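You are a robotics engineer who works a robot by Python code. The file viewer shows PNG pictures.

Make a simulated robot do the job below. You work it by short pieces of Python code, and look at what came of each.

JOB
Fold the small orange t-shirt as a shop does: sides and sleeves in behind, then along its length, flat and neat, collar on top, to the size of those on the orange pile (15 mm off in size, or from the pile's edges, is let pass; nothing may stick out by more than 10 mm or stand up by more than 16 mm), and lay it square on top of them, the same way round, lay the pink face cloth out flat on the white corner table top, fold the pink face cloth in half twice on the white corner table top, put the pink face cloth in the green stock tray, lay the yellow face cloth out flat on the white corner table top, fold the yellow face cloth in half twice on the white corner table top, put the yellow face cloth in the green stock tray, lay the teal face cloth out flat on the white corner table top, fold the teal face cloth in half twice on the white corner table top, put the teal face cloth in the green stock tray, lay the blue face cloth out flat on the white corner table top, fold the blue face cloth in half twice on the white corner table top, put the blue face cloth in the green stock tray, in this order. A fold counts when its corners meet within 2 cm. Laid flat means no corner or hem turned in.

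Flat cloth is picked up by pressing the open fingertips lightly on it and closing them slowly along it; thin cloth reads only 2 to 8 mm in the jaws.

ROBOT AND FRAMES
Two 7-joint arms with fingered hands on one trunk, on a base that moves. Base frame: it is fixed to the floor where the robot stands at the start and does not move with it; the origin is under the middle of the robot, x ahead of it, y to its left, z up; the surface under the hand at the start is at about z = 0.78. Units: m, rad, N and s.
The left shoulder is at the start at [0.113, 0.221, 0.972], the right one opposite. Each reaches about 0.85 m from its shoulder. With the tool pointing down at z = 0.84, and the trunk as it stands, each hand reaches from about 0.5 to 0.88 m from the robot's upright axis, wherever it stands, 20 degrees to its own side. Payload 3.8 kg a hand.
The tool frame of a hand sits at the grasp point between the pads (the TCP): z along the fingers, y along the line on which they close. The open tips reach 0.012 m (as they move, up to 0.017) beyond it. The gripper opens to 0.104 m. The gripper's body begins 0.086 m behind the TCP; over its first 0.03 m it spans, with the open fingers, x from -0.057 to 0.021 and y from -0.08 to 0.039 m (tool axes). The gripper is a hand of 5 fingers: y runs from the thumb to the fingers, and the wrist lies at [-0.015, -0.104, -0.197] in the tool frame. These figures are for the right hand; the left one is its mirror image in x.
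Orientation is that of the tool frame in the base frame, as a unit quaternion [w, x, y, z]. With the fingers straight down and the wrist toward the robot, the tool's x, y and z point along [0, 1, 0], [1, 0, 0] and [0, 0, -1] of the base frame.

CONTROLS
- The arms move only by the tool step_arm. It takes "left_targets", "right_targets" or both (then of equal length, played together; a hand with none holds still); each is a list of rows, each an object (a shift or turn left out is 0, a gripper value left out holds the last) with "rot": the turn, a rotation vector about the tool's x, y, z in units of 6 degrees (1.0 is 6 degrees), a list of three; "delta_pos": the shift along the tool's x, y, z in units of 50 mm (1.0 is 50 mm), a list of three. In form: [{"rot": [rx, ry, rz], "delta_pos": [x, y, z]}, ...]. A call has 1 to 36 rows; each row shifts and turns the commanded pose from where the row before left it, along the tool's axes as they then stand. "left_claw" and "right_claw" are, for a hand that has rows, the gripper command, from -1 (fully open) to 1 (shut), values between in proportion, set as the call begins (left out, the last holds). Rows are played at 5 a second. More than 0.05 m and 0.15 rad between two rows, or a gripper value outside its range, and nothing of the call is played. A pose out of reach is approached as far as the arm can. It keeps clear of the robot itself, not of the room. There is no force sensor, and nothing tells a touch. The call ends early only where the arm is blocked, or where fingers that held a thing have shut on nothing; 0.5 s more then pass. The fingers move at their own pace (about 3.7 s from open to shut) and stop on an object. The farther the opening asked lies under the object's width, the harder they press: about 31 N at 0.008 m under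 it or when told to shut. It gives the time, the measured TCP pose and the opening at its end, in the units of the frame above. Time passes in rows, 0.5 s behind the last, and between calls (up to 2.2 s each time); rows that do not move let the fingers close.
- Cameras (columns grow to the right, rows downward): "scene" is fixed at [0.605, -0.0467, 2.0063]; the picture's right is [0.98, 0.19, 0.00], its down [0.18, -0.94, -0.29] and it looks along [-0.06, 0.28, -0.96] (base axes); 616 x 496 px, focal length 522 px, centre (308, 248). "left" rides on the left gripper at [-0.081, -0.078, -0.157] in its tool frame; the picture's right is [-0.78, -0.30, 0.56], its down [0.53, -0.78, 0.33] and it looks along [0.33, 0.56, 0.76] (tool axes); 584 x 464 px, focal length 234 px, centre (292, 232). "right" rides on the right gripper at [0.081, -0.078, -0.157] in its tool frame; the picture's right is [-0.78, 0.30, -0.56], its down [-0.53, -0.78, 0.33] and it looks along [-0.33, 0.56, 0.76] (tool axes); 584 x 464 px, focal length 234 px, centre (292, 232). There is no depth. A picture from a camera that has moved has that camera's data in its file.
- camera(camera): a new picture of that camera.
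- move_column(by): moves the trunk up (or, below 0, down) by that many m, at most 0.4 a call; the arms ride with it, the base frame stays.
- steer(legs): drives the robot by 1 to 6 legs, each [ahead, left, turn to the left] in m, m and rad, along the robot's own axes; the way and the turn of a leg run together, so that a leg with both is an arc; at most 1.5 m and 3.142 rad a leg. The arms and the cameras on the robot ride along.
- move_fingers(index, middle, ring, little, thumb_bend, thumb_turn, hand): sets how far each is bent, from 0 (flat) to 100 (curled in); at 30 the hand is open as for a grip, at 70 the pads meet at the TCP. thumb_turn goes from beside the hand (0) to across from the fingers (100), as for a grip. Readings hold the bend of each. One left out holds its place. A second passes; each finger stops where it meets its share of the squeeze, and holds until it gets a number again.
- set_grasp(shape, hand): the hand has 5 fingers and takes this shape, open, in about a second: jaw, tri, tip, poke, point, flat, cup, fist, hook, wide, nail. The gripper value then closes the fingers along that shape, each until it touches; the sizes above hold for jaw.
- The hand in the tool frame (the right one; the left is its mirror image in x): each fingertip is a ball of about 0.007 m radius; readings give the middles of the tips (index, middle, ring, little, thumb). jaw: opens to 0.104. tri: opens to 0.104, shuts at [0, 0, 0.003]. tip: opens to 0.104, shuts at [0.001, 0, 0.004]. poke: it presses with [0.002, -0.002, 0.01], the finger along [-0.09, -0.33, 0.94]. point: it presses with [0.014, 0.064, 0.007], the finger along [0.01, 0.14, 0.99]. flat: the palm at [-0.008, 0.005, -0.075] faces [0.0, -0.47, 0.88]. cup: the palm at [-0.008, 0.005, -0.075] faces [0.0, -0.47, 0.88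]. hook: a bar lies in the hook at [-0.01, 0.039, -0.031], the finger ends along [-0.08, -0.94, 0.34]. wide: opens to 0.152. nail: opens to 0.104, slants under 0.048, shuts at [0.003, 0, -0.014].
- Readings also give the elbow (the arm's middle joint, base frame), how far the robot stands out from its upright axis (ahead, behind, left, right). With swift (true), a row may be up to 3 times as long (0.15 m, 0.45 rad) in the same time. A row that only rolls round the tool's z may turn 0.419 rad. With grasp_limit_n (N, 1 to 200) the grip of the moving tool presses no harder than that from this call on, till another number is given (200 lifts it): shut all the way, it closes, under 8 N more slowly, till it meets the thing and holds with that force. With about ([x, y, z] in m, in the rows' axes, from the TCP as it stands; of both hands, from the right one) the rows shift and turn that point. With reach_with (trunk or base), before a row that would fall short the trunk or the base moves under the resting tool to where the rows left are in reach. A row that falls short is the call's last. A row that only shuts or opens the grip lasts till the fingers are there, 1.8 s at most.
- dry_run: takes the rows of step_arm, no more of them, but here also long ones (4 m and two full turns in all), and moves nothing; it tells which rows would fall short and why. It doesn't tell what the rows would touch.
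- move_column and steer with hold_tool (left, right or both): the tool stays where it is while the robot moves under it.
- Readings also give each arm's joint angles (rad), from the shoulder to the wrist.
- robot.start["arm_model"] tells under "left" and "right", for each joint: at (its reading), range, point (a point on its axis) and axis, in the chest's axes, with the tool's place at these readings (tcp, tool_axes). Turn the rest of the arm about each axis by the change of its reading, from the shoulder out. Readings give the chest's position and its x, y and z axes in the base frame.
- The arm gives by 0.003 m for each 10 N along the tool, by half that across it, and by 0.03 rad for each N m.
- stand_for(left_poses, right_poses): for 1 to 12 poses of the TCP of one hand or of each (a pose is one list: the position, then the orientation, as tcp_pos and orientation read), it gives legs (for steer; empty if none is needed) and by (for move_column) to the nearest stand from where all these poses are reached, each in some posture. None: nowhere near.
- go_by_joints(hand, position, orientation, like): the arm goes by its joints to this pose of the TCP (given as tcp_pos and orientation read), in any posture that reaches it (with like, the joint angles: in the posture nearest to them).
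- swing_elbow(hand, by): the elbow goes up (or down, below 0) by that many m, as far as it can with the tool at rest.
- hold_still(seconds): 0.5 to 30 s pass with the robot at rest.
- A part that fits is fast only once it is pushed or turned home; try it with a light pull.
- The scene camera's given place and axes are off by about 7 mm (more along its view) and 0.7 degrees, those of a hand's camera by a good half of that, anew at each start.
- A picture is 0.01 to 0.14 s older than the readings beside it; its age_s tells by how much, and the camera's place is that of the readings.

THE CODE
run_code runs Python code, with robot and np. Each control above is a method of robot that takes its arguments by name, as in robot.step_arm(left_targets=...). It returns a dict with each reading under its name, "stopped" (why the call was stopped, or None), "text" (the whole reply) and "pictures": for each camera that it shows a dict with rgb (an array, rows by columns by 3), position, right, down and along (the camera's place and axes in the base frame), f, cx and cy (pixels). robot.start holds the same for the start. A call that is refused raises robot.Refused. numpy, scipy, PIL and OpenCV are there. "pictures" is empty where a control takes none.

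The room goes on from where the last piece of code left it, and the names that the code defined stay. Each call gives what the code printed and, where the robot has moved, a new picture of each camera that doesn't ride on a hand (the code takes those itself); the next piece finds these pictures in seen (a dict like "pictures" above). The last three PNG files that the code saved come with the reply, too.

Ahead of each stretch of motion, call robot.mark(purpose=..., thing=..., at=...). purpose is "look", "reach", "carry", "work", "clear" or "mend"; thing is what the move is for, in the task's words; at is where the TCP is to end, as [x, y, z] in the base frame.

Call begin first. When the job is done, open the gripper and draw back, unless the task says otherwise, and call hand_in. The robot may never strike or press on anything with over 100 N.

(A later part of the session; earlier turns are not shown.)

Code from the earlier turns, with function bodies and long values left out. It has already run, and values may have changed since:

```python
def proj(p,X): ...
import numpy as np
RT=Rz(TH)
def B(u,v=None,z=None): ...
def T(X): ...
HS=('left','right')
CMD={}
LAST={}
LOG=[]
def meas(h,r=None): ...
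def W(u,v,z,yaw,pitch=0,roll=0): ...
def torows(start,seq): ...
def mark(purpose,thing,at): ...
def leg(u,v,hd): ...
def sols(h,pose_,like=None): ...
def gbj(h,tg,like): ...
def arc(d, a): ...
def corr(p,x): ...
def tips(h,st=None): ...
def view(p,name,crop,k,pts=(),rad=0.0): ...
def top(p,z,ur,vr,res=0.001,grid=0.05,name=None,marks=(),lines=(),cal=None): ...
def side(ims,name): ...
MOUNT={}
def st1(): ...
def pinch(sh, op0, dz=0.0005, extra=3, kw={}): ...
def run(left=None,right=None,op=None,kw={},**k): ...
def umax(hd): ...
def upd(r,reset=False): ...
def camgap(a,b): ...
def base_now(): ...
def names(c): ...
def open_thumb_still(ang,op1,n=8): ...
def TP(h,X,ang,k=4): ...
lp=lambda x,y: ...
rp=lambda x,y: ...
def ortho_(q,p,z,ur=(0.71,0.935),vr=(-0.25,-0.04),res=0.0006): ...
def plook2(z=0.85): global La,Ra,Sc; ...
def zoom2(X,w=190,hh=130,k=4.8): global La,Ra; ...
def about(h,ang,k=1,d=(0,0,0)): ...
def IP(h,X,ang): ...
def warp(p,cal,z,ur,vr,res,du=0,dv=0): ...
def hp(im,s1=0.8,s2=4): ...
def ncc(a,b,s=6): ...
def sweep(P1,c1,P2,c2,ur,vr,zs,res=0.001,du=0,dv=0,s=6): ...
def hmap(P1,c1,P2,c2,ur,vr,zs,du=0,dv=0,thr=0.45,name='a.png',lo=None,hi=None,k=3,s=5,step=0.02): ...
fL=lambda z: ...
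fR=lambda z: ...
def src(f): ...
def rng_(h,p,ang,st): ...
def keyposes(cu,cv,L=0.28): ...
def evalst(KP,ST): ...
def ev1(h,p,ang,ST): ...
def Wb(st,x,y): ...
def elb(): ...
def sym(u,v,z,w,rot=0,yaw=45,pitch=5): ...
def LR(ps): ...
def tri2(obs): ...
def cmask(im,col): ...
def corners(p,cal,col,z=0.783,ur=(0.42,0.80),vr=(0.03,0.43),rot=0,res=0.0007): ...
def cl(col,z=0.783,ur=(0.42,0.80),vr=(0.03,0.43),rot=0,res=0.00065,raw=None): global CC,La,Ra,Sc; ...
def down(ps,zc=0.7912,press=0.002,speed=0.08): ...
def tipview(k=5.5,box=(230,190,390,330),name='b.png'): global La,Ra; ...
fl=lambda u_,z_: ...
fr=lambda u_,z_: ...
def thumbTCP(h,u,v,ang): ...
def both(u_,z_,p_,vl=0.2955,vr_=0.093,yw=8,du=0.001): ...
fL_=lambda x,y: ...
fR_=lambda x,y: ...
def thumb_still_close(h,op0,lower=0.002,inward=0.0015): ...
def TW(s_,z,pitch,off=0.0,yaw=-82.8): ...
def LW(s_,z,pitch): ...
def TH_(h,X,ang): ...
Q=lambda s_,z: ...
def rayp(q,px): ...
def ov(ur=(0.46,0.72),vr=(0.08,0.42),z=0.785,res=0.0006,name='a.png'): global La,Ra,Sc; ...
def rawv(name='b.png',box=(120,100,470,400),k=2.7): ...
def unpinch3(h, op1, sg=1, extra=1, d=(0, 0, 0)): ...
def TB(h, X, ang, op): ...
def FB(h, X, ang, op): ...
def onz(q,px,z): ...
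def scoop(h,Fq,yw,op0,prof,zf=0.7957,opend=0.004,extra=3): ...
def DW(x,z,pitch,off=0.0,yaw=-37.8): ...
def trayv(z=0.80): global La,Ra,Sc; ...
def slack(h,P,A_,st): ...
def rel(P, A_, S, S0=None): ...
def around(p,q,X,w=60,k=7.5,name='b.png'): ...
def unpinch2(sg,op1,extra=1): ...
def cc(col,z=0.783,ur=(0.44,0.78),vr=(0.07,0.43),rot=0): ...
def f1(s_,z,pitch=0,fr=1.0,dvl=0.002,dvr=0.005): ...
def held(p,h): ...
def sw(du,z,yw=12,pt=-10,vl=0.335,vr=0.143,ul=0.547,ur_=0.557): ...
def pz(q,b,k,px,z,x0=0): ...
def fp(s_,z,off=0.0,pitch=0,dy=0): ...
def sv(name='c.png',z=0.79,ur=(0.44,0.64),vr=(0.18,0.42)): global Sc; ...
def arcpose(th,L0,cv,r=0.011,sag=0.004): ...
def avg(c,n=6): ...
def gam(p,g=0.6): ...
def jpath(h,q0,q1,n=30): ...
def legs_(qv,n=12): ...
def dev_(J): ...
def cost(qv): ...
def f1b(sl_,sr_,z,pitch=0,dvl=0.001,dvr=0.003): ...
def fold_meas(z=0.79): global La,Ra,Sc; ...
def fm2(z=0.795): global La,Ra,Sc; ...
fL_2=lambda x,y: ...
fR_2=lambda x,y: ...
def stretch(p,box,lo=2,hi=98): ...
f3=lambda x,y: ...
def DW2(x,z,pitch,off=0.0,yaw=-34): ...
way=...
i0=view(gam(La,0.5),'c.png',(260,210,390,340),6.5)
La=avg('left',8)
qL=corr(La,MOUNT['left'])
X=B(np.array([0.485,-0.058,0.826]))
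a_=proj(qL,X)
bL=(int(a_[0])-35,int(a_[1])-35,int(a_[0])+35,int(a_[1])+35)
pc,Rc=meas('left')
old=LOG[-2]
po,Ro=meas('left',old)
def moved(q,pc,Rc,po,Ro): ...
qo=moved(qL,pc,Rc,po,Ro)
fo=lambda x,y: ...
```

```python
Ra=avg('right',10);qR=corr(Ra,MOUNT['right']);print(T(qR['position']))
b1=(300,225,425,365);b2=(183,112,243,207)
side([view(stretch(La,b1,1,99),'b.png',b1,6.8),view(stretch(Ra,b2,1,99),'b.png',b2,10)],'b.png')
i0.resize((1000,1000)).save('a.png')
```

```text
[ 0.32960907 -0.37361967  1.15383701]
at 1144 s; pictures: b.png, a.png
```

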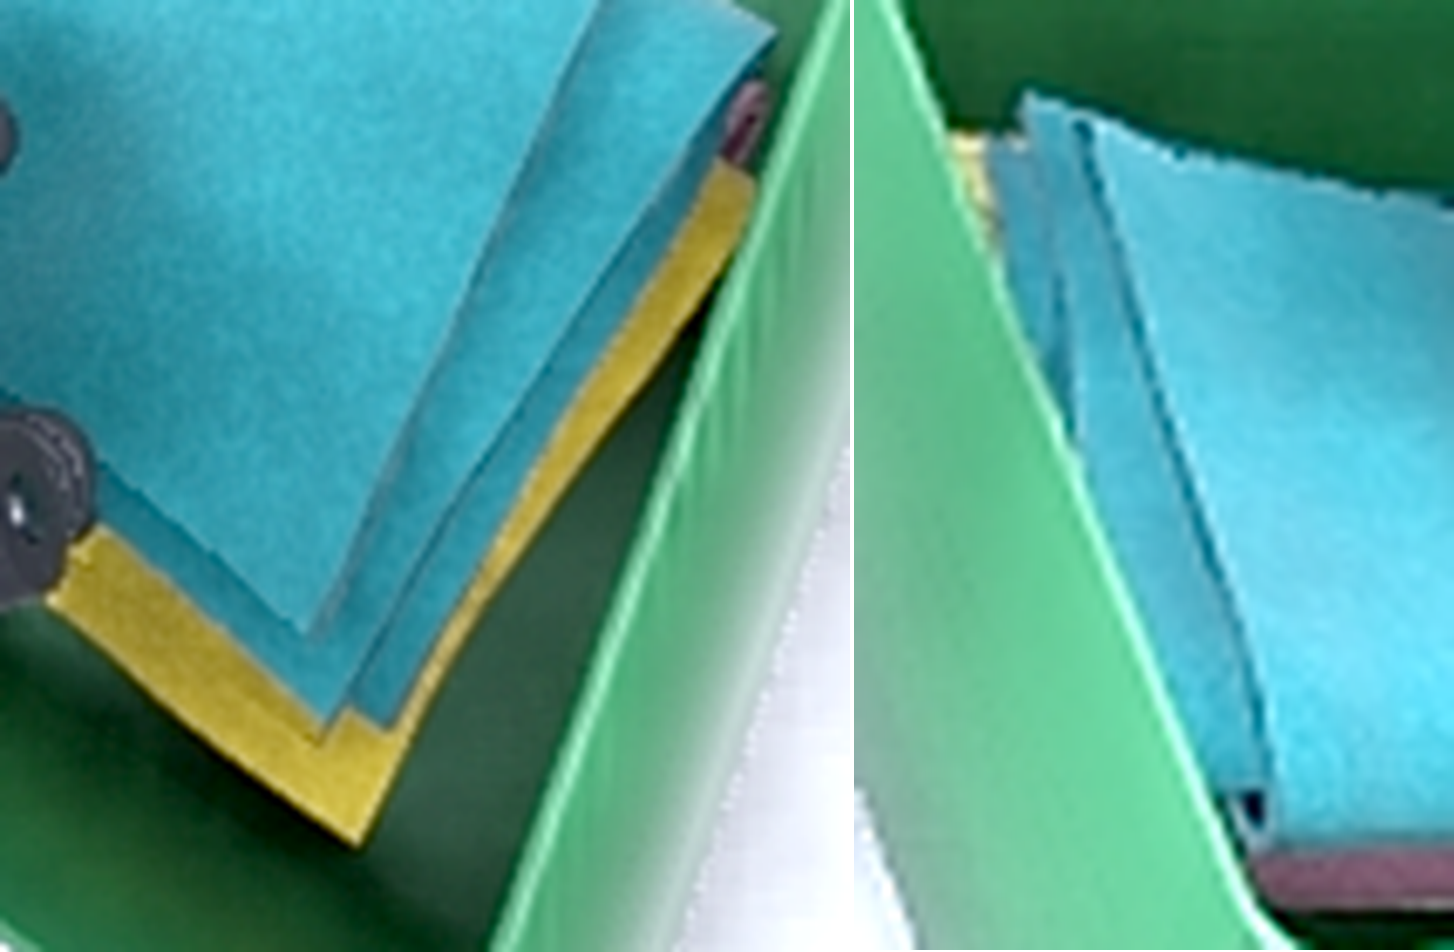

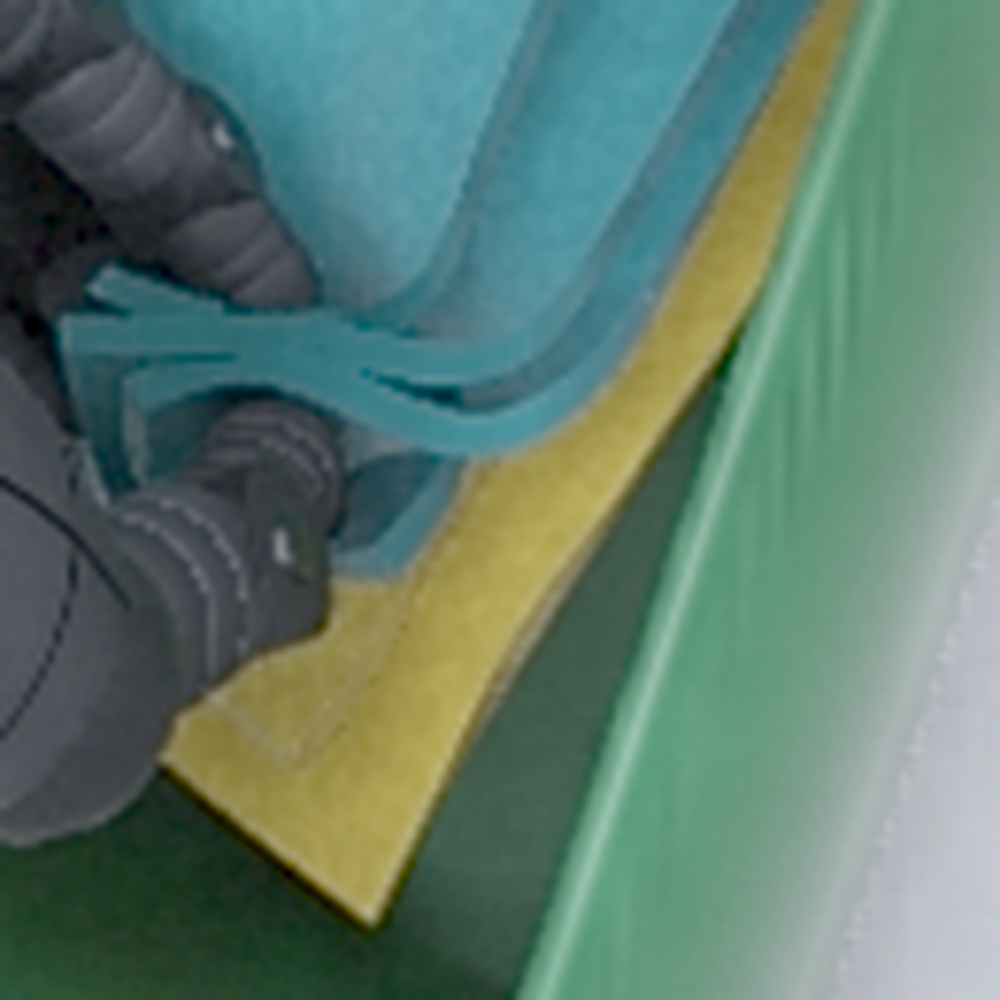

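```python
S=(0.14,0.03,2)
for h,P,A_ in [('left',(0.865,0.122,0.788),(0,-1,0)),('left',(0.865,0.122,0.788),(-10,-1,0))]:
    for S_ in [(0.14,0.03,2,0.17),(0.145,-0.02,2,0.17),(0.145,0.0,-2,0.17),(0.15,0.0,0,0.17),(0.15,0.0,0,0.13)]: print(S_,round(umax(S_[2]),3),rng_(h,P,A_,S_))
ERR={h:np.zeros(3) for h in HS}
mark('reach','blue face cloth',W(0.85,0.12,0.788,0,-1,0))
run(left=[W(0.54,-0.045,0.96,-28,2,0),W(0.60,0.02,0.968,-18,3,0)],speed=0.12,op={'left':0.045});elb()
Sc=avg('scene',12);La=avg('left',8);qL=corr(La,MOUNT['left']);print(T(qL['position']))
side([top(gam(Sc,0.6),0.83,(0.45,0.63),(-0.21,-0.02),res=0.00022,grid=0.01),top(gam(La,0.6),0.83,(0.45,0.63),(-0.21,-0.02),res=0.00022,grid=0.01,cal=MOUNT['left'])],'a.png')
```

```text
(0.14, 0.03, 2, 0.17) 0.156 l (0.865, 0.122, 0.788) (0, -1, 0) NONE slack -0.001
(0.145, -0.02, 2, 0.17) 0.156 l (0.865, 0.122, 0.788) (0, -1, 0) slack 0.011 n 50 bestsc 0.09 elb u 0.44..0.47 v 0.13..0.23 z 1.03..1.13 clear 0.14..0.14
(0.145, 0.0, -2, 0.17) 0.156 l (0.865, 0.122, 0.788) (0, -1, 0) slack 0.024 n 48 bestsc 0.19 elb u 0.44..0.49 v 0.13..0.27 z 1.00..1.14 clear 0.12..0.14
(0.15, 0.0, 0, 0.17) 0.161 l (0.865, 0.122, 0.788) (0, -1, 0) slack 0.021 n 48 bestsc 0.17 elb u 0.44..0.49 v 0.14..0.26 z 1.01..1.14 clear 0.13..0.14
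(0.15, 0.0, 0, 0.13) 0.161 l (0.865, 0.122, 0.788) (0, -1, 0) slack 0.050 n 45 bestsc 0.40 elb u 0.44..0.50 v 0.13..0.30 z 0.94..1.15 clear 0.09..0.14
(0.14, 0.03, 2, 0.17) 0.156 l (0.865, 0.122, 0.788) (-10, -1, 0) NONE slack -0.002
(0.145, -0.02, 2, 0.17) 0.156 l (0.865, 0.122, 0.788) (-10, -1, 0) slack 0.009 n 59 bestsc 0.07 elb u 0.44..0.47 v 0.13..0.23 z 1.03..1.12 clear 0.15..0.15
(0.145, 0.0, -2, 0.17) 0.156 l (0.865, 0.122, 0.788) (-10, -1, 0) slack 0.022 n 55 bestsc 0.18 elb u 0.44..0.49 v 0.13..0.27 z 1.01..1.14 clear 0.13..0.15
(0.15, 0.0, 0, 0.17) 0.161 l (0.865, 0.122, 0.788) (-10, -1, 0) slack 0.019 n 51 bestsc 0.16 elb u 0.44..0.49 v 0.14..0.27 z 1.01..1.14 clear 0.14..0.15
(0.15, 0.0, 0, 0.13) 0.161 l (0.865, 0.122, 0.788) (-10, -1, 0) slack 0.048 n 48 bestsc 0.38 elb u 0.44..0.50 v 0.13..0.31 z 0.94..1.14 clear 0.09..0.15
l elbow [0.34  0.325 1.018] r elbow [ 0.099 -0.482  1.027]
[ 0.48998994 -0.02599211  1.11971997]
at 1146 s; pictures: scene, a.png
```

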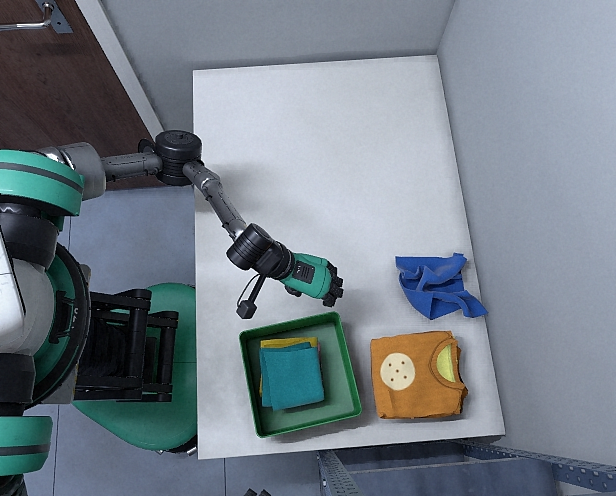

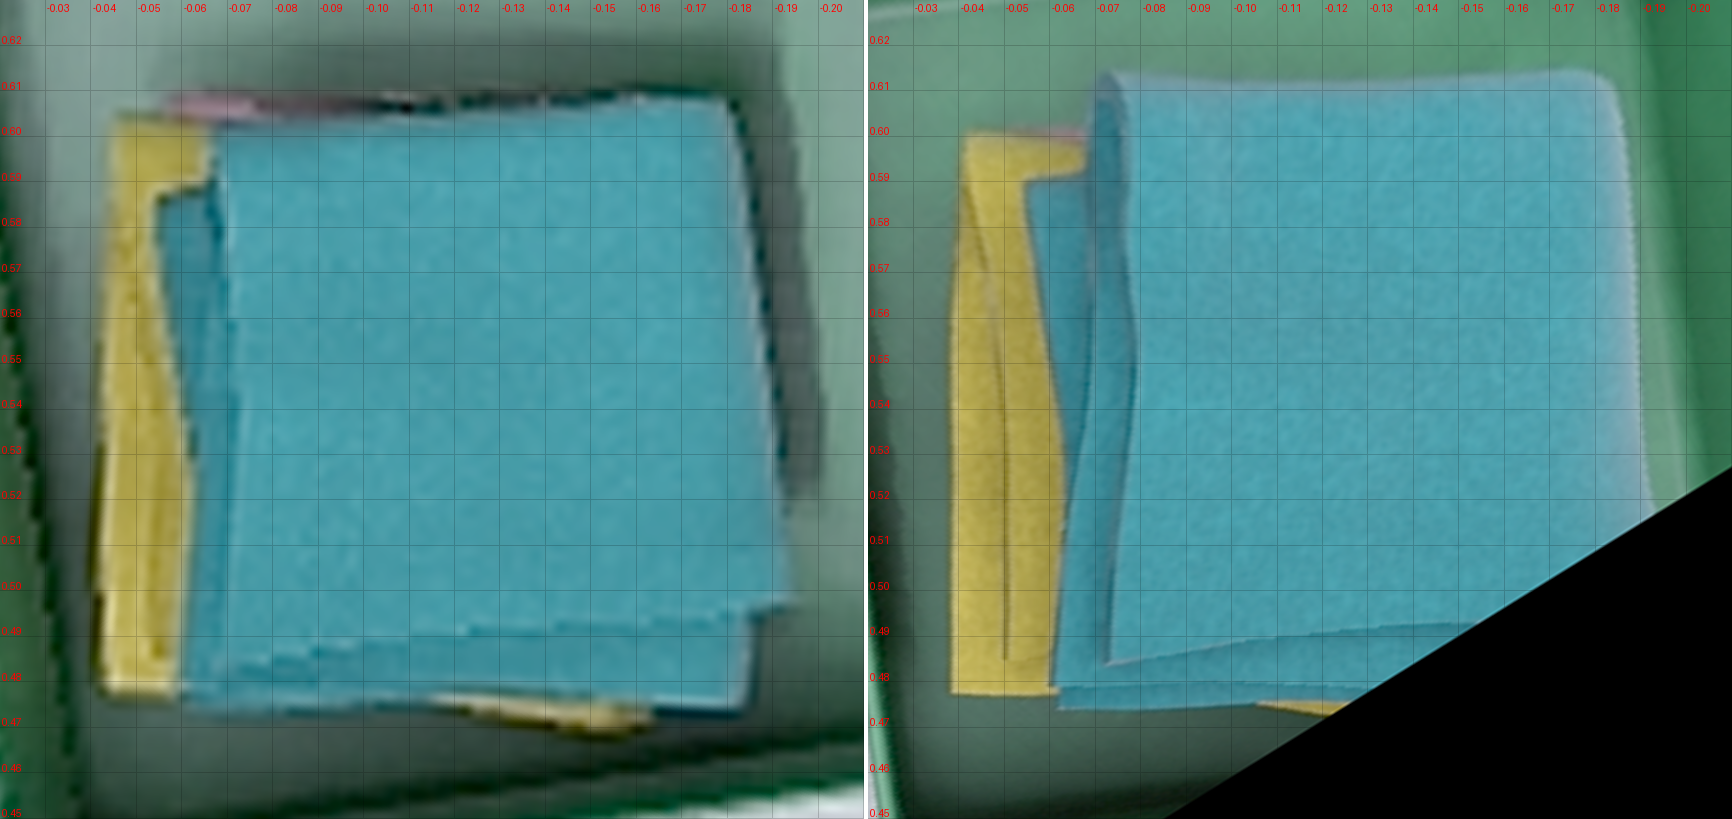

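```python
S=(0.145,0.0,-2)
HL=((0.81,0.125,0.955),(0,4,0));HR=((0.60,-0.11,0.99),(42,10,0))
tgR=rel(*HR,S);tgL=rel(*HL,S);print(T(tgR[0]),T(tgL[0]),camgap(tgL,tgR),camgap(CMD['left'],tgR))
q0=np.array(LAST['right_joint angles']);Q_,mg,El,sl=sols('right',tgR)
for q,m,e in zip(Q_,mg,El):
    if m>0.2 and q[4]>0 and q[1]<1.5 and q[0]<1.6:
        J=jpath('right',q0,q,12);print(q.round(2),e.round(2),round(m,2),'dev',round(dev_(J),3),J[:,2:].reshape(-1,3).min(0).round(2),J[:,2:].reshape(-1,3).max(0).round(2))
```

```text
[ 0.50111196 -0.13377982  0.99      ] [0.72273346 0.09029363 0.955     ] 0.30204910478646424 0.1634077073151329
[ 1.44  1.12 -1.31  2.22  1.22 -0.89  0.4 ] [ 0.2  -0.49  1.14] 0.3 dev 0.028 [ 0.33 -0.41  0.98] [ 0.58 -0.09  1.16]
[ 1.24  1.09 -1.09  2.22  1.19 -0.97  0.36] [ 0.2  -0.48  1.11] 0.3 dev 0.024 [ 0.33 -0.41  0.98] [ 0.58 -0.09  1.15]
[ 1.07  1.04 -0.9   2.22  1.15 -1.05  0.32] [ 0.2  -0.48  1.08] 0.3 dev 0.021 [ 0.33 -0.41  0.98] [ 0.58 -0.09  1.15]
[ 0.94  0.97 -0.75  2.22  1.12 -1.13  0.27] [ 0.2  -0.47  1.06] 0.3 dev 0.019 [ 0.33 -0.41  0.98] [ 0.58 -0.09  1.15]
[ 0.83  0.89 -0.63  2.22  1.08 -1.21  0.23] [ 0.2  -0.45  1.03] 0.3 dev 0.019 [ 0.33 -0.41  0.98] [ 0.58 -0.09  1.15]
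[ 0.75  0.81 -0.53  2.22  1.04 -1.29  0.19] [ 0.2  -0.44  1.01] 0.3 dev 0.021 [ 0.33 -0.41  0.98] [ 0.58 -0.09  1.15]
[ 0.68  0.73 -0.45  2.22  0.99 -1.37  0.14] [ 0.2  -0.42  0.99] 0.3 dev 0.023 [ 0.33 -0.41  0.97] [ 0.58 -0.09  1.15]
[ 0.63  0.64 -0.38  2.22  0.95 -1.44  0.09] [ 0.2  -0.4   0.97] 0.3 dev 0.027 [ 0.33 -0.41  0.97] [ 0.58 -0.09  1.15]
[ 0.59  0.54 -0.32  2.22  0.9  -1.51  0.03] [ 0.2  -0.38  0.95] 0.3 dev 0.031 [ 0.33 -0.41  0.96] [ 0.58 -0.09  1.15]
[ 0.56  0.45 -0.27  2.22  0.84 -1.58 -0.02] [ 0.2  -0.36  0.94] 0.3 dev 0.035 [ 0.33 -0.41  0.96] [ 0.58 -0.09  1.15]
[ 0.54  0.36 -0.22  2.22  0.78 -1.64 -0.09] [ 0.2  -0.33  0.93] 0.3 dev 0.039 [ 0.33 -0.41  0.95] [ 0.58 -0.09  1.15]
[ 0.52  0.26 -0.18  2.22  0.72 -1.7  -0.15] [ 0.2  -0.31  0.92] 0.3 dev 0.042 [ 0.33 -0.41  0.95] [ 0.58 -0.09  1.15]
[ 0.5   0.16 -0.14  2.22  0.65 -1.76 -0.22] [ 0.2  -0.28  0.91] 0.25 dev 0.046 [ 0.33 -0.41  0.95] [ 0.58 -0.09  1.15]
at 1146 s; pictures: none, as the robot has not moved
```

```python
run(left=[W(0.66,0.06,0.965,-10,4,0),tgL],speed=0.15)
gbj('right',tgR,[0.94,0.97,-0.75,2.22,1.12,-1.13,0.27]);print(LAST['right_joint angles'])
d,a=leg(*S);upd(robot.steer(legs=[arc(d,a)]),True);print(base_now());st1();elb();print(T(CMD['left'][0]),T(CMD['right'][0]))
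ov(ur=(0.77,1.01),vr=(-0.06,0.19),z=0.785,res=0.00047)
La=avg('left',4);Ra=avg('right',4)
side([view(gam(La,0.6),'b.png',(280,120,520,340),4),view(gam(Ra,0.6),'b.png',(270,120,400,240),7.3)],'b.png')
```

```text
[0.925, 0.958, -0.744, 2.218, 1.11, -1.15, 0.274]
(np.float64(0.1431142100738794), np.float64(0.0007828632891603306), np.float64(-2.2073791529649007))
l cz 0.9538 err [0. 0. 0.] op 0.0424 tipz [0.9521 0.9516 0.9482] b [53.0, 53.0, 53.0, 53.0, 54.0, 100.0] | r cz 0.9895 err [0. 0. 0.] op 0.0409 tipz [0.9913 0.9905 0.9818] b [54.0, 54.0, 54.0, 55.0, 54.0, 100.0]
l elbow [0.438 0.32  1.038] r elbow [ 0.314 -0.458  1.056]
[0.8097366  0.12381023 0.9538    ] [ 0.60026474 -0.11063761  0.9895    ]
at 1151 s; pictures: scene, a.png, b.png
```

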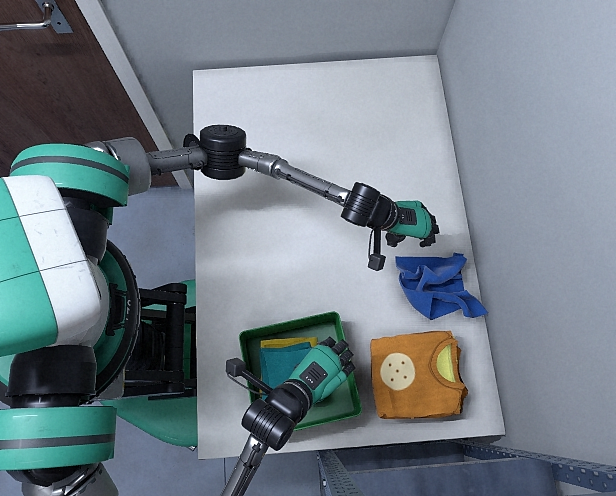

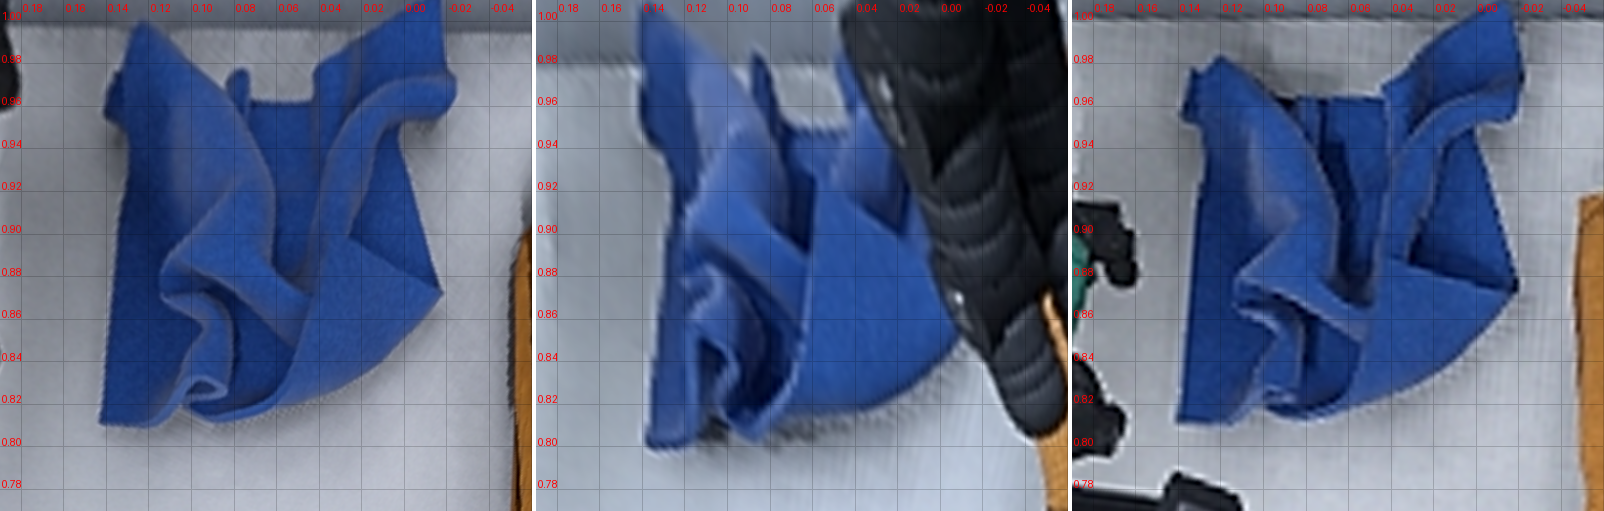

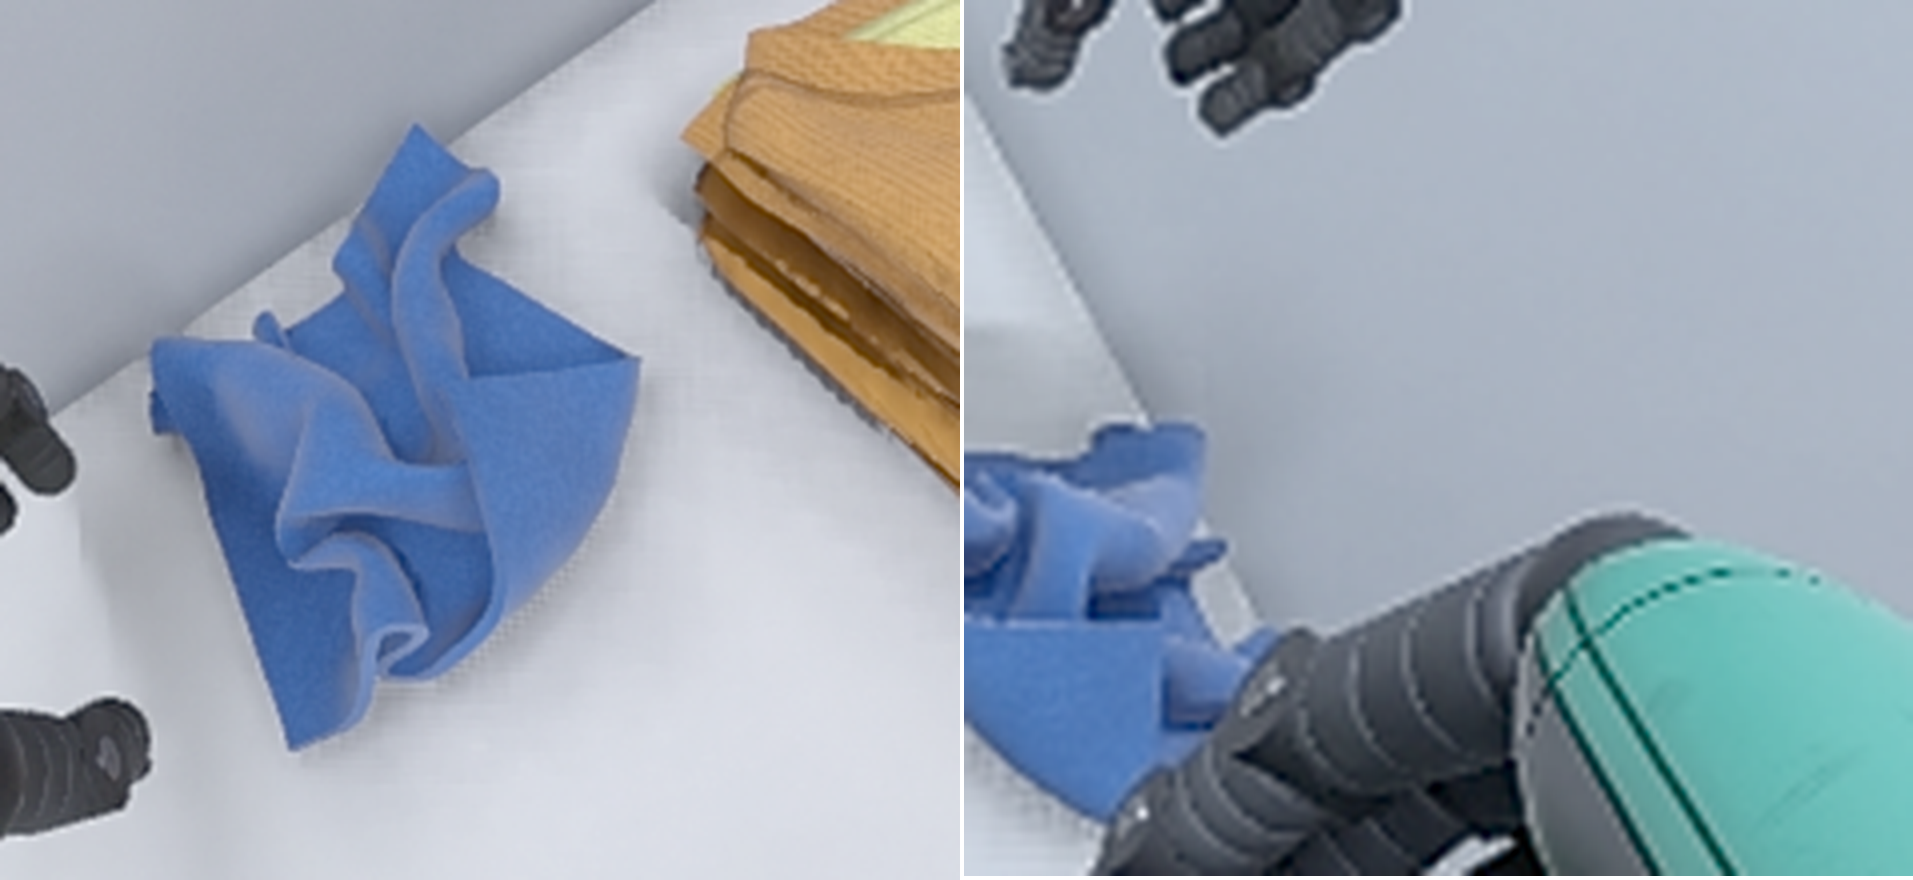

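```python
ERR={h:np.zeros(3) for h in HS}
aL=(-5,-1,0)
wl=[TB('left',(0.805,0.127,0.88),(-3,1,0),0.0424),TB('left',(0.824,0.127,0.815),aL,0.0424)]
g=TB('left',(0.824,0.127,0.7838),aL,0.0424);g2=(g[0]+g[1][:,1]*0.012,g[1])
print(robot.dry_run(left_targets=torows(CMD['left'],wl+[g,g2]))['text'][:200])
mark('reach','blue face cloth',g)
run(left=wl,speed=0.12);st1();elb();print(tips('left')@RT)
La=avg('left',3)
side([top(gam(La,0.6),0.783,(0.79,0.93),(0.06,0.18),res=0.00018,grid=0.01,cal=MOUNT['left']),view(gam(La,0.55),'b.png',(230,160,430,350),4.1)],'b.png')
```

```text
every row is in reach
left fingertips at the last pose, as now bent (base frame): [[0.83, 0.35, 0.784], [0.826, 0.367, 0.784], [0.824, 0.382, 0.788], [0.823, 0.398, 0.8], [0.77, 0.345, 0.786]]
l cz 0.8190 err [-1.5 -0.1  1.5] op 0.0424 tipz [0.8161 0.8158 0.8176] b [53.0, 53.0, 53.0, 53.0, 54.0, 100.0] | r cz 0.9895 err [-1.2  0.   0.7] op 0.0409 tipz [0.992  0.9912 0.9825] b [54.0, 54.0, 54.0, 55.0, 54.0, 100.0]
l elbow [0.446 0.269 1.026] r elbow [ 0.314 -0.458  1.056]
[[0.88055174 0.11539806 0.81613365]
 [0.88084242 0.13273877 0.81580914]
 [0.88347966 0.14845771 0.81973593]
 [0.8863268  0.16362987 0.83225789]
 [0.82072803 0.12679959 0.81755441]]
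at 1153 s; pictures: scene, b.png
```

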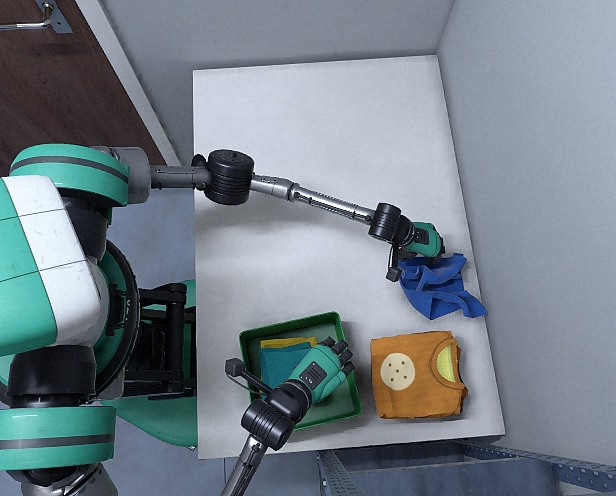

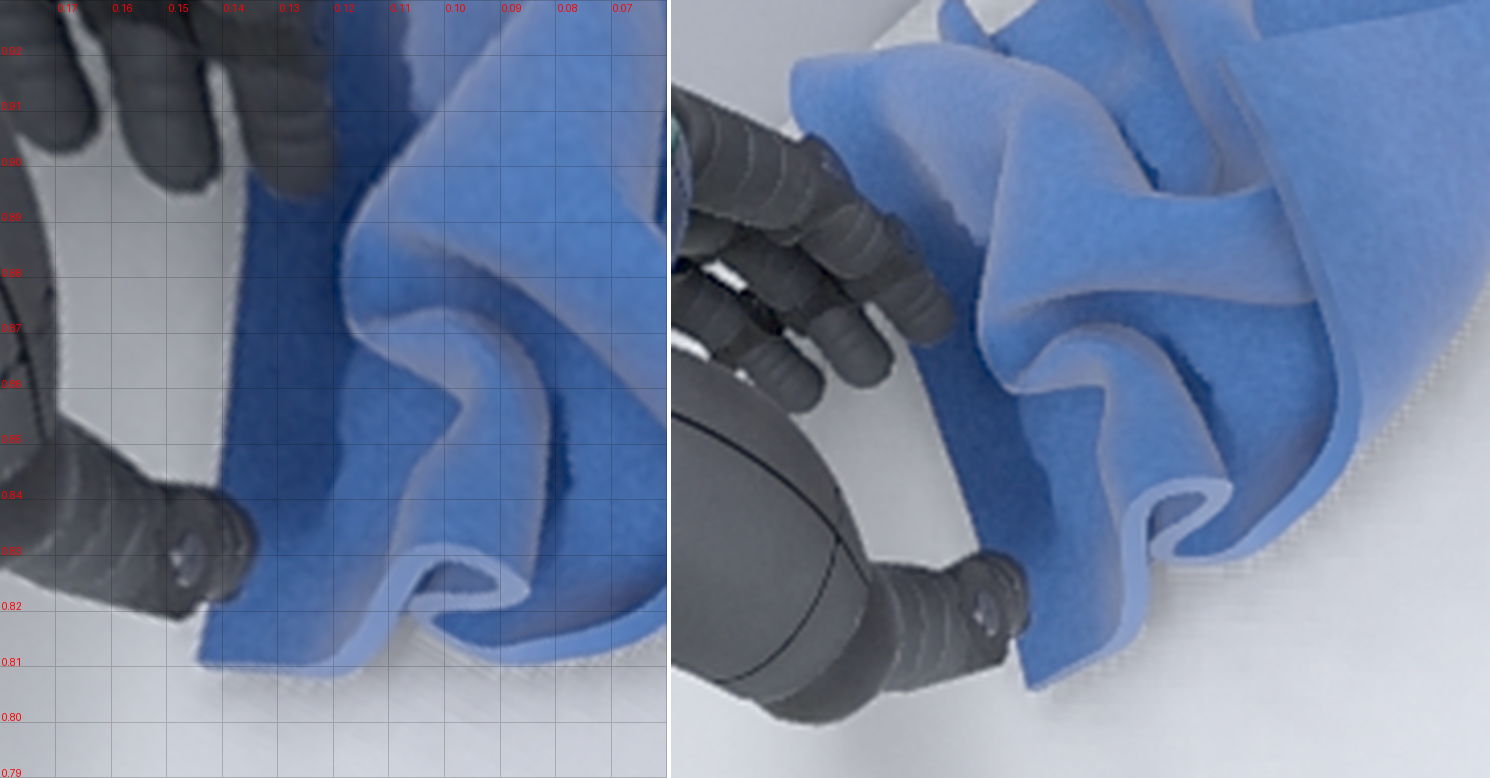

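```python
ERR={h:meas(h)[0]-CMD[h][0] for h in HS}
run(left=[TB('left',(0.8255,0.1275,0.797),aL,0.0424),TB('left',(0.8255,0.1275,0.7838),aL,0.0424)],speed=0.05);st1()
pinch({'left':0.6},0.0424,dz=0,kw=dict(grasp_limit_n=15));st1();print(tips('left')@RT)
La=avg('left',2);Ra=avg('right',2);side([view(gam(La,0.55),'b.png',(220,170,400,330),5),view(gam(Ra,0.6),'b.png',(200,130,320,237),7.5)],'b.png')
```

```text
l cz 0.7863 err [-0.7 -0.1  4.1] op 0.0437 tipz [0.7862 0.7858 0.7873] b [53.0, 53.0, 53.0, 53.0, 53.0, 100.0] | r cz 0.9895 err [-2.   0.2  0.9] op 0.0409 tipz [0.9922 0.9915 0.9827] b [54.0, 54.0, 54.0, 55.0, 54.0, 100.0]
l cz 0.7863 err [ 0.1 -0.7  4.7] op 0.0 tipz [0.787  0.7865 0.7873] b [70.0, 70.0, 72.0, 72.0, 70.0, 100.0] | r cz 0.9895 err [-1.8  0.1  0.7] op 0.0409 tipz [0.992  0.9912 0.9825] b [54.0, 54.0, 54.0, 55.0, 54.0, 100.0]
[[0.87052459 0.11607193 0.78702054]
 [0.87426711 0.13330943 0.78646189]
 [0.87032915 0.15030911 0.79110553]
 [0.87347733 0.16574239 0.80274653]
 [0.85247836 0.12531579 0.78731172]]
at 1157 s; pictures: scene, b.png
```

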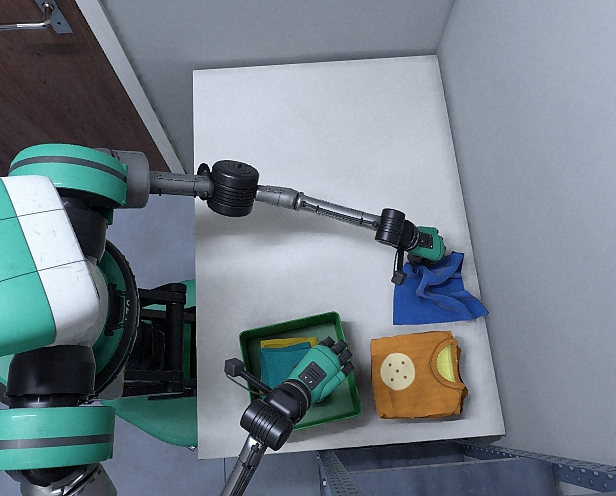

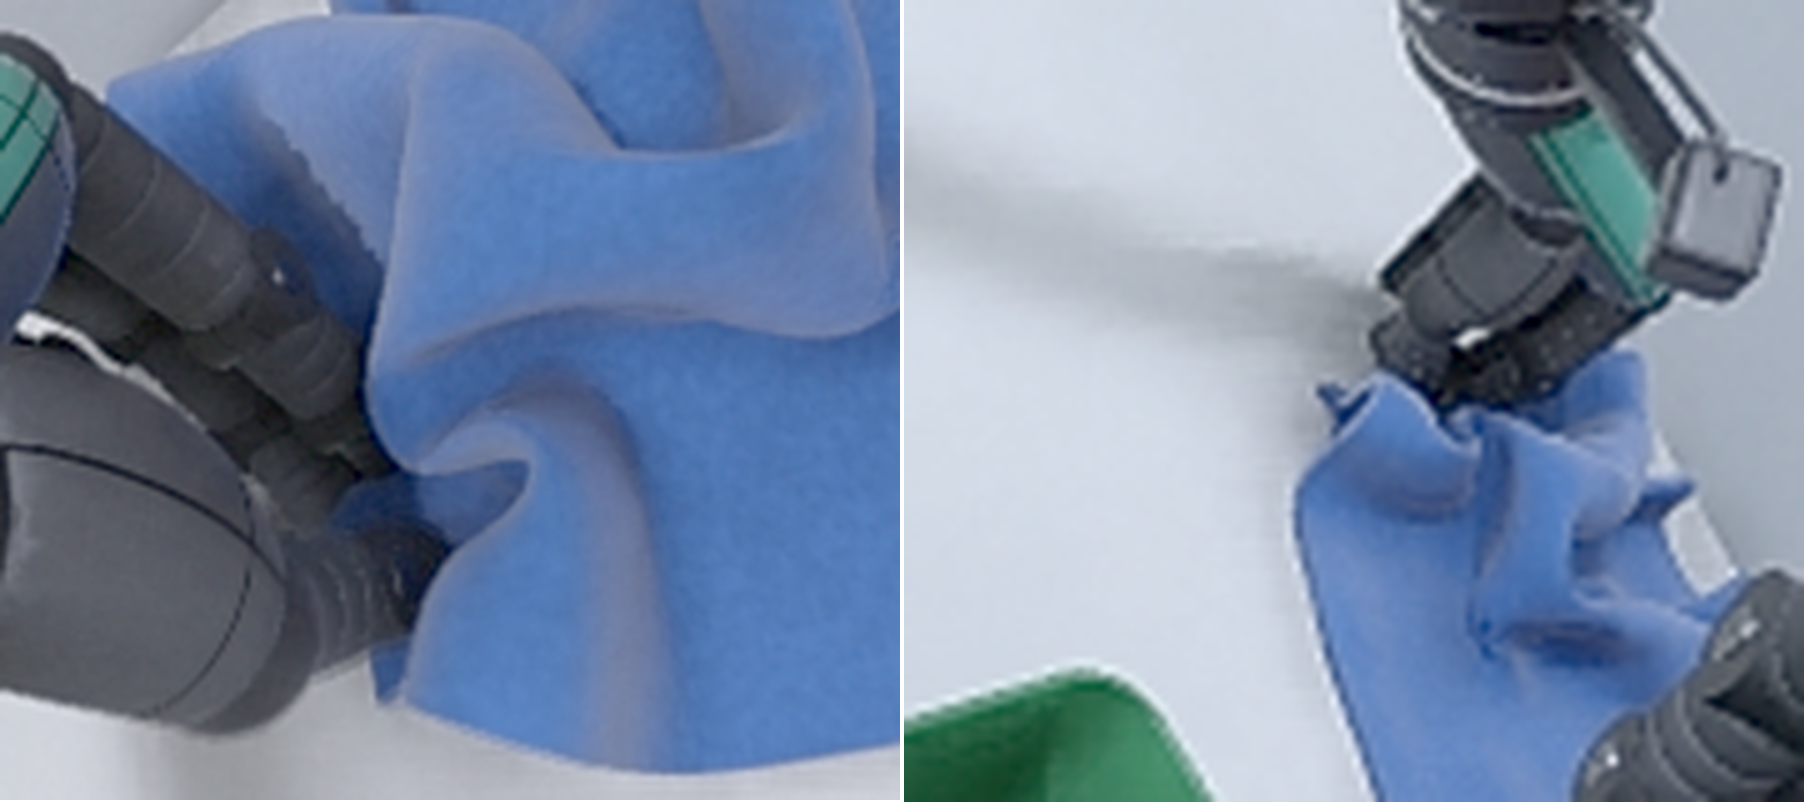

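```python
import inspect
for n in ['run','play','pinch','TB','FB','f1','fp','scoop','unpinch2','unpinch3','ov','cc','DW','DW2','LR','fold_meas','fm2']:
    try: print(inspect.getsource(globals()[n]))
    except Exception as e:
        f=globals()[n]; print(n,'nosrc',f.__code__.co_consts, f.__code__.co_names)
st1()
print(CMD)
print(ERR)
ov(ur=(0.55,1.02),vr=(-0.15,0.45),z=0.785,res=0.0008)
```

```text
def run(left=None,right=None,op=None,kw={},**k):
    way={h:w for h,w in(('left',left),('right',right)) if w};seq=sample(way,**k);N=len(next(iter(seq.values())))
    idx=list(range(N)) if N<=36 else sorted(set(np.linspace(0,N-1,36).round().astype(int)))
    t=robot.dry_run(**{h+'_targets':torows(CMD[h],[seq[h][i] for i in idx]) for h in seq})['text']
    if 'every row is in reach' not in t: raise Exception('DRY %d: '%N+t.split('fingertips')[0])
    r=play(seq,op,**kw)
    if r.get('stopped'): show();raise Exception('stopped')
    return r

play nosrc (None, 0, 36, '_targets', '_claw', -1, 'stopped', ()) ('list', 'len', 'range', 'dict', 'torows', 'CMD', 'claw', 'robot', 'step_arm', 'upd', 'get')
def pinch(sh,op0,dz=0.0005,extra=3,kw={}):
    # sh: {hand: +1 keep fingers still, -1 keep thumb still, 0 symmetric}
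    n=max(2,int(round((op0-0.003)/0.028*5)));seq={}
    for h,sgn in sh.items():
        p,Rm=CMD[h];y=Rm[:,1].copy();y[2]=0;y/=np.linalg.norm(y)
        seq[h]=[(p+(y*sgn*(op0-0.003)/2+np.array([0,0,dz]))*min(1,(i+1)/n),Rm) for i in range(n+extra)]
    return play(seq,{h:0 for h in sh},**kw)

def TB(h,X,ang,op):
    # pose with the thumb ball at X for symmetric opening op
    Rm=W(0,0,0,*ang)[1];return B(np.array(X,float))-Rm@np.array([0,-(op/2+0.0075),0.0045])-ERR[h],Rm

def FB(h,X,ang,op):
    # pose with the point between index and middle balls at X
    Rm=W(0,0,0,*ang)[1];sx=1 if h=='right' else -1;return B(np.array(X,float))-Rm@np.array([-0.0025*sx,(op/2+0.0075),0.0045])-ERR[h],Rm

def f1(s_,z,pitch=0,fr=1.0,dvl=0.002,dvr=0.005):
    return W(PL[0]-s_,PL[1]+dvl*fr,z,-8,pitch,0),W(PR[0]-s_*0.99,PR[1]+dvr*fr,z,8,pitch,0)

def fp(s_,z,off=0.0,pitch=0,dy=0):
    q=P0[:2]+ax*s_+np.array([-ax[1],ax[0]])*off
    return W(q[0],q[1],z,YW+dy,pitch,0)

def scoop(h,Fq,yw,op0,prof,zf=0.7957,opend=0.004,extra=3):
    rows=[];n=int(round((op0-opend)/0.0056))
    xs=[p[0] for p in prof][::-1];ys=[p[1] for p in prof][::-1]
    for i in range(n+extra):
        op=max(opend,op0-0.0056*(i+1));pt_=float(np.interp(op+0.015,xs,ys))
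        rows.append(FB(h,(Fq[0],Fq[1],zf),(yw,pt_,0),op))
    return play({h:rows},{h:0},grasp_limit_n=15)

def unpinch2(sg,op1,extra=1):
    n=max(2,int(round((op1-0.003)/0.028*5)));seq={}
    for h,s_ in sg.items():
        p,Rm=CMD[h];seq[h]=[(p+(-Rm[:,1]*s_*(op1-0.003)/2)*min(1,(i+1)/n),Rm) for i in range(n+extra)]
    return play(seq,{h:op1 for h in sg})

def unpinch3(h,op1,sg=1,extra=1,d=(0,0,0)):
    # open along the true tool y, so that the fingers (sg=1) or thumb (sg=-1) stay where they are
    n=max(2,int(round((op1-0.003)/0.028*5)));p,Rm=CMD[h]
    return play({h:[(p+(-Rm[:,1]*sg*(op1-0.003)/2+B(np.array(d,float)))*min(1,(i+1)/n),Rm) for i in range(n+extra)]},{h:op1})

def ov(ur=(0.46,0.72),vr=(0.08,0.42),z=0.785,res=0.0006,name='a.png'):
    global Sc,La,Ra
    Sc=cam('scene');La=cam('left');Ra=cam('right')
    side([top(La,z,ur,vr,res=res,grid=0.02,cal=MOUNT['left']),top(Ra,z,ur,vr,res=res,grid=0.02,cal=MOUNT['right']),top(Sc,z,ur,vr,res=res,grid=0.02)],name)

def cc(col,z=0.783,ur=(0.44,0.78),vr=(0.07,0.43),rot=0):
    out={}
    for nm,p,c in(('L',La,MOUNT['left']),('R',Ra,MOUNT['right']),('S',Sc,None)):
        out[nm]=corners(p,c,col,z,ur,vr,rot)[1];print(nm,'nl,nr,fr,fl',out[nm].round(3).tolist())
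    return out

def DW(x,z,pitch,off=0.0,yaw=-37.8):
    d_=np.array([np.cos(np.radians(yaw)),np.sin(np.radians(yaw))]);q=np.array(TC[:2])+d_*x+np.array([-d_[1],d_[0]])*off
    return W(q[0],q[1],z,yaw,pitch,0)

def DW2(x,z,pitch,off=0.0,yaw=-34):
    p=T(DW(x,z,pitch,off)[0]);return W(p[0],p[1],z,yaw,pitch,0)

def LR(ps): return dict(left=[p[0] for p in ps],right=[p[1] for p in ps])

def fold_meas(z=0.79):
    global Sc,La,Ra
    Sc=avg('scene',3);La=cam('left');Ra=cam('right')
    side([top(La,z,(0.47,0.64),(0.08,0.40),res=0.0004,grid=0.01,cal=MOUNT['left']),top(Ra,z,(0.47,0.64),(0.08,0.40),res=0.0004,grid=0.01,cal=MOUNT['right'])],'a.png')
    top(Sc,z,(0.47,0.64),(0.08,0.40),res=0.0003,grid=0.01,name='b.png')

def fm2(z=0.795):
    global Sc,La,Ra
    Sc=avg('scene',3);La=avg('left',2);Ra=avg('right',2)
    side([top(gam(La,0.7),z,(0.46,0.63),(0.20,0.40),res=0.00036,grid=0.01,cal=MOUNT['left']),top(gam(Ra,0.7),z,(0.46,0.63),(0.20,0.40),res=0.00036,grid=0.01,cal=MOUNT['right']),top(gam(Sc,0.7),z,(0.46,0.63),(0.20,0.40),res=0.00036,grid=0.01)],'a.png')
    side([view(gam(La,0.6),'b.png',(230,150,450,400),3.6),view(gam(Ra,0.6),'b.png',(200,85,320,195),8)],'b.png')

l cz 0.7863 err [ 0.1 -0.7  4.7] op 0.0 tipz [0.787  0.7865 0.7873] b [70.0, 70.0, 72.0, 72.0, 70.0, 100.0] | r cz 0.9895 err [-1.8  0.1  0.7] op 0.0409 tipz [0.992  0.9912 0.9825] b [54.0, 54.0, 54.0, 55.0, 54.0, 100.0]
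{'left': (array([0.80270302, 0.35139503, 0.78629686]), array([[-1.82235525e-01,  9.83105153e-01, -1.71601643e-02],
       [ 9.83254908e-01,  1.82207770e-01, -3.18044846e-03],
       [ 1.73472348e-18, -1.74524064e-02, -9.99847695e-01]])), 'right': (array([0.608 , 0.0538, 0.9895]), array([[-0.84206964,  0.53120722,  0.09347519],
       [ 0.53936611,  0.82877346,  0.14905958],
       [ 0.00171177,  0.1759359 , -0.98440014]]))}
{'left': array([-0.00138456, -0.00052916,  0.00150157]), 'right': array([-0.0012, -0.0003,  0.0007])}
at 1157 s; pictures: none, as the robot has not moved
```

View /tmp/a.png

```text
The path /tmp/a.png does not exist. Please provide a valid path.
```

```python
import os
print(os.getcwd(), os.listdir('.')[:20])
ov(ur=(0.55,1.02),vr=(-0.15,0.45),z=0.785,res=0.0008)
```

```text
/workdir/runs/start0 ['now.json', '.link', 'lib3.py', '.new', 'a.png', '.mark', 'c.png', 'scene.png', '.shown', 'lib.py', 'lib2.py', 'printed.txt', 'left.png', 'pics', 'o.png', 'x.png', 'm.png', 'b.png', 'right.png']
at 1157 s; pictures: none, as the robot has not moved
```

View /workdir/runs/start0/a.png

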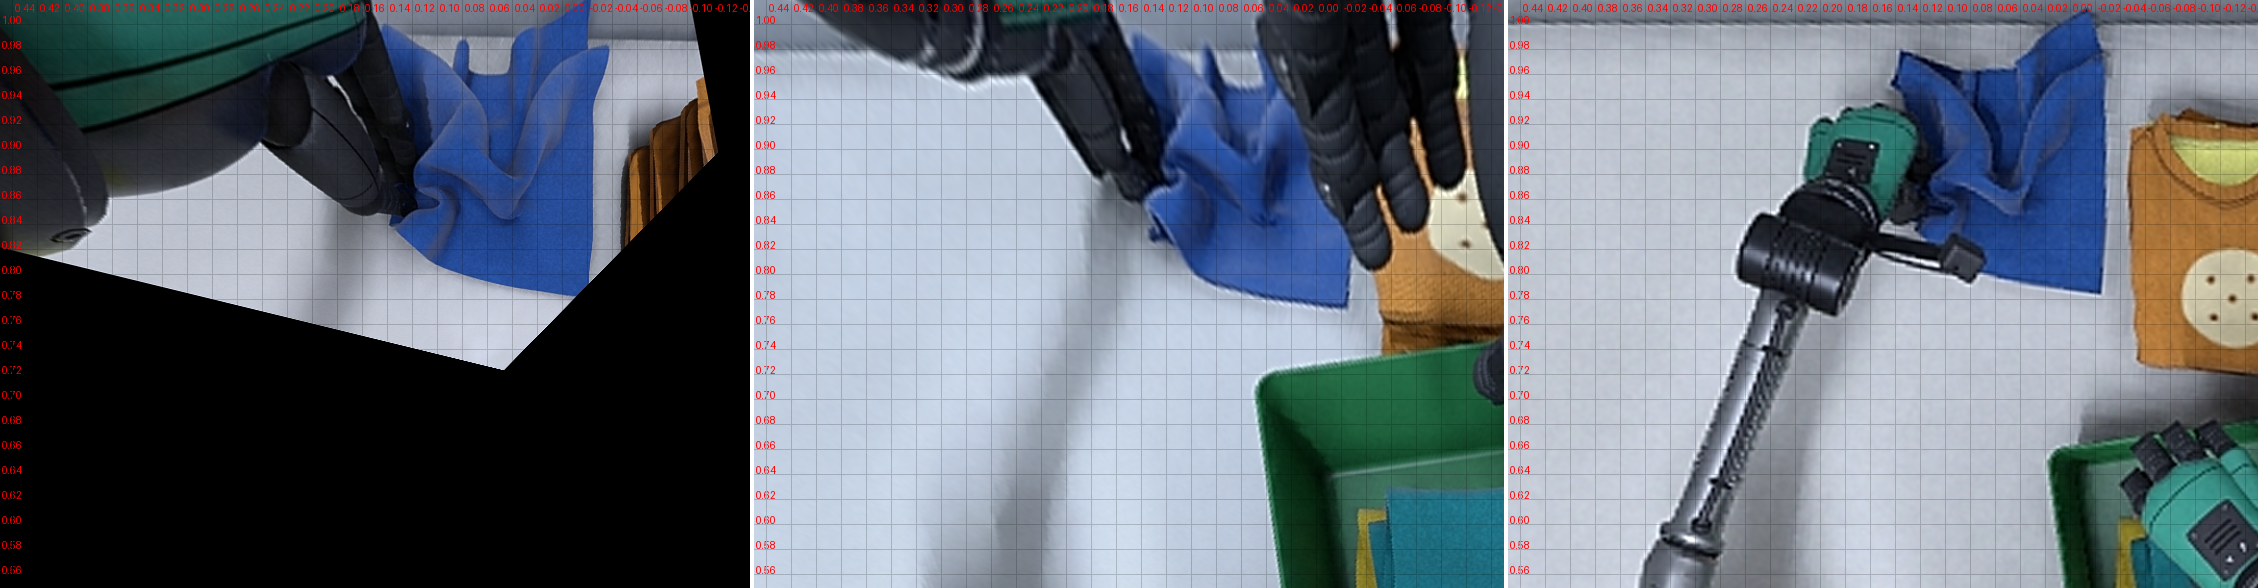

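```python
print(T(CMD['left'][0]))
tg=W(0.785,0.197,0.828,-6,-6,0)
mark('work','blue face cloth',tg)
r=run(left=[W(0.856,0.131,0.802,-5,-2,0),W(0.83,0.157,0.823,-5,-4,0),tg],speed=0.07)
st1();elb()
ov(ur=(0.65,1.02),vr=(-0.12,0.33),z=0.785,res=0.0007)
```

```text
[0.86741531 0.1241019  0.78629686]
l cz 0.8280 err [-1.6  0.4  0.3] op 0.0 tipz [0.8227 0.8215 0.8263] b [68.0, 69.0, 72.0, 72.0, 69.0, 100.0] | r cz 0.9895 err [-1.4 -0.   0.4] op 0.0409 tipz [0.9917 0.9909 0.9822] b [54.0, 54.0, 54.0, 55.0, 54.0, 100.0]
l elbow [0.402 0.352 1.009] r elbow [ 0.314 -0.458  1.056]
at 1160 s; pictures: scene, a.png
```

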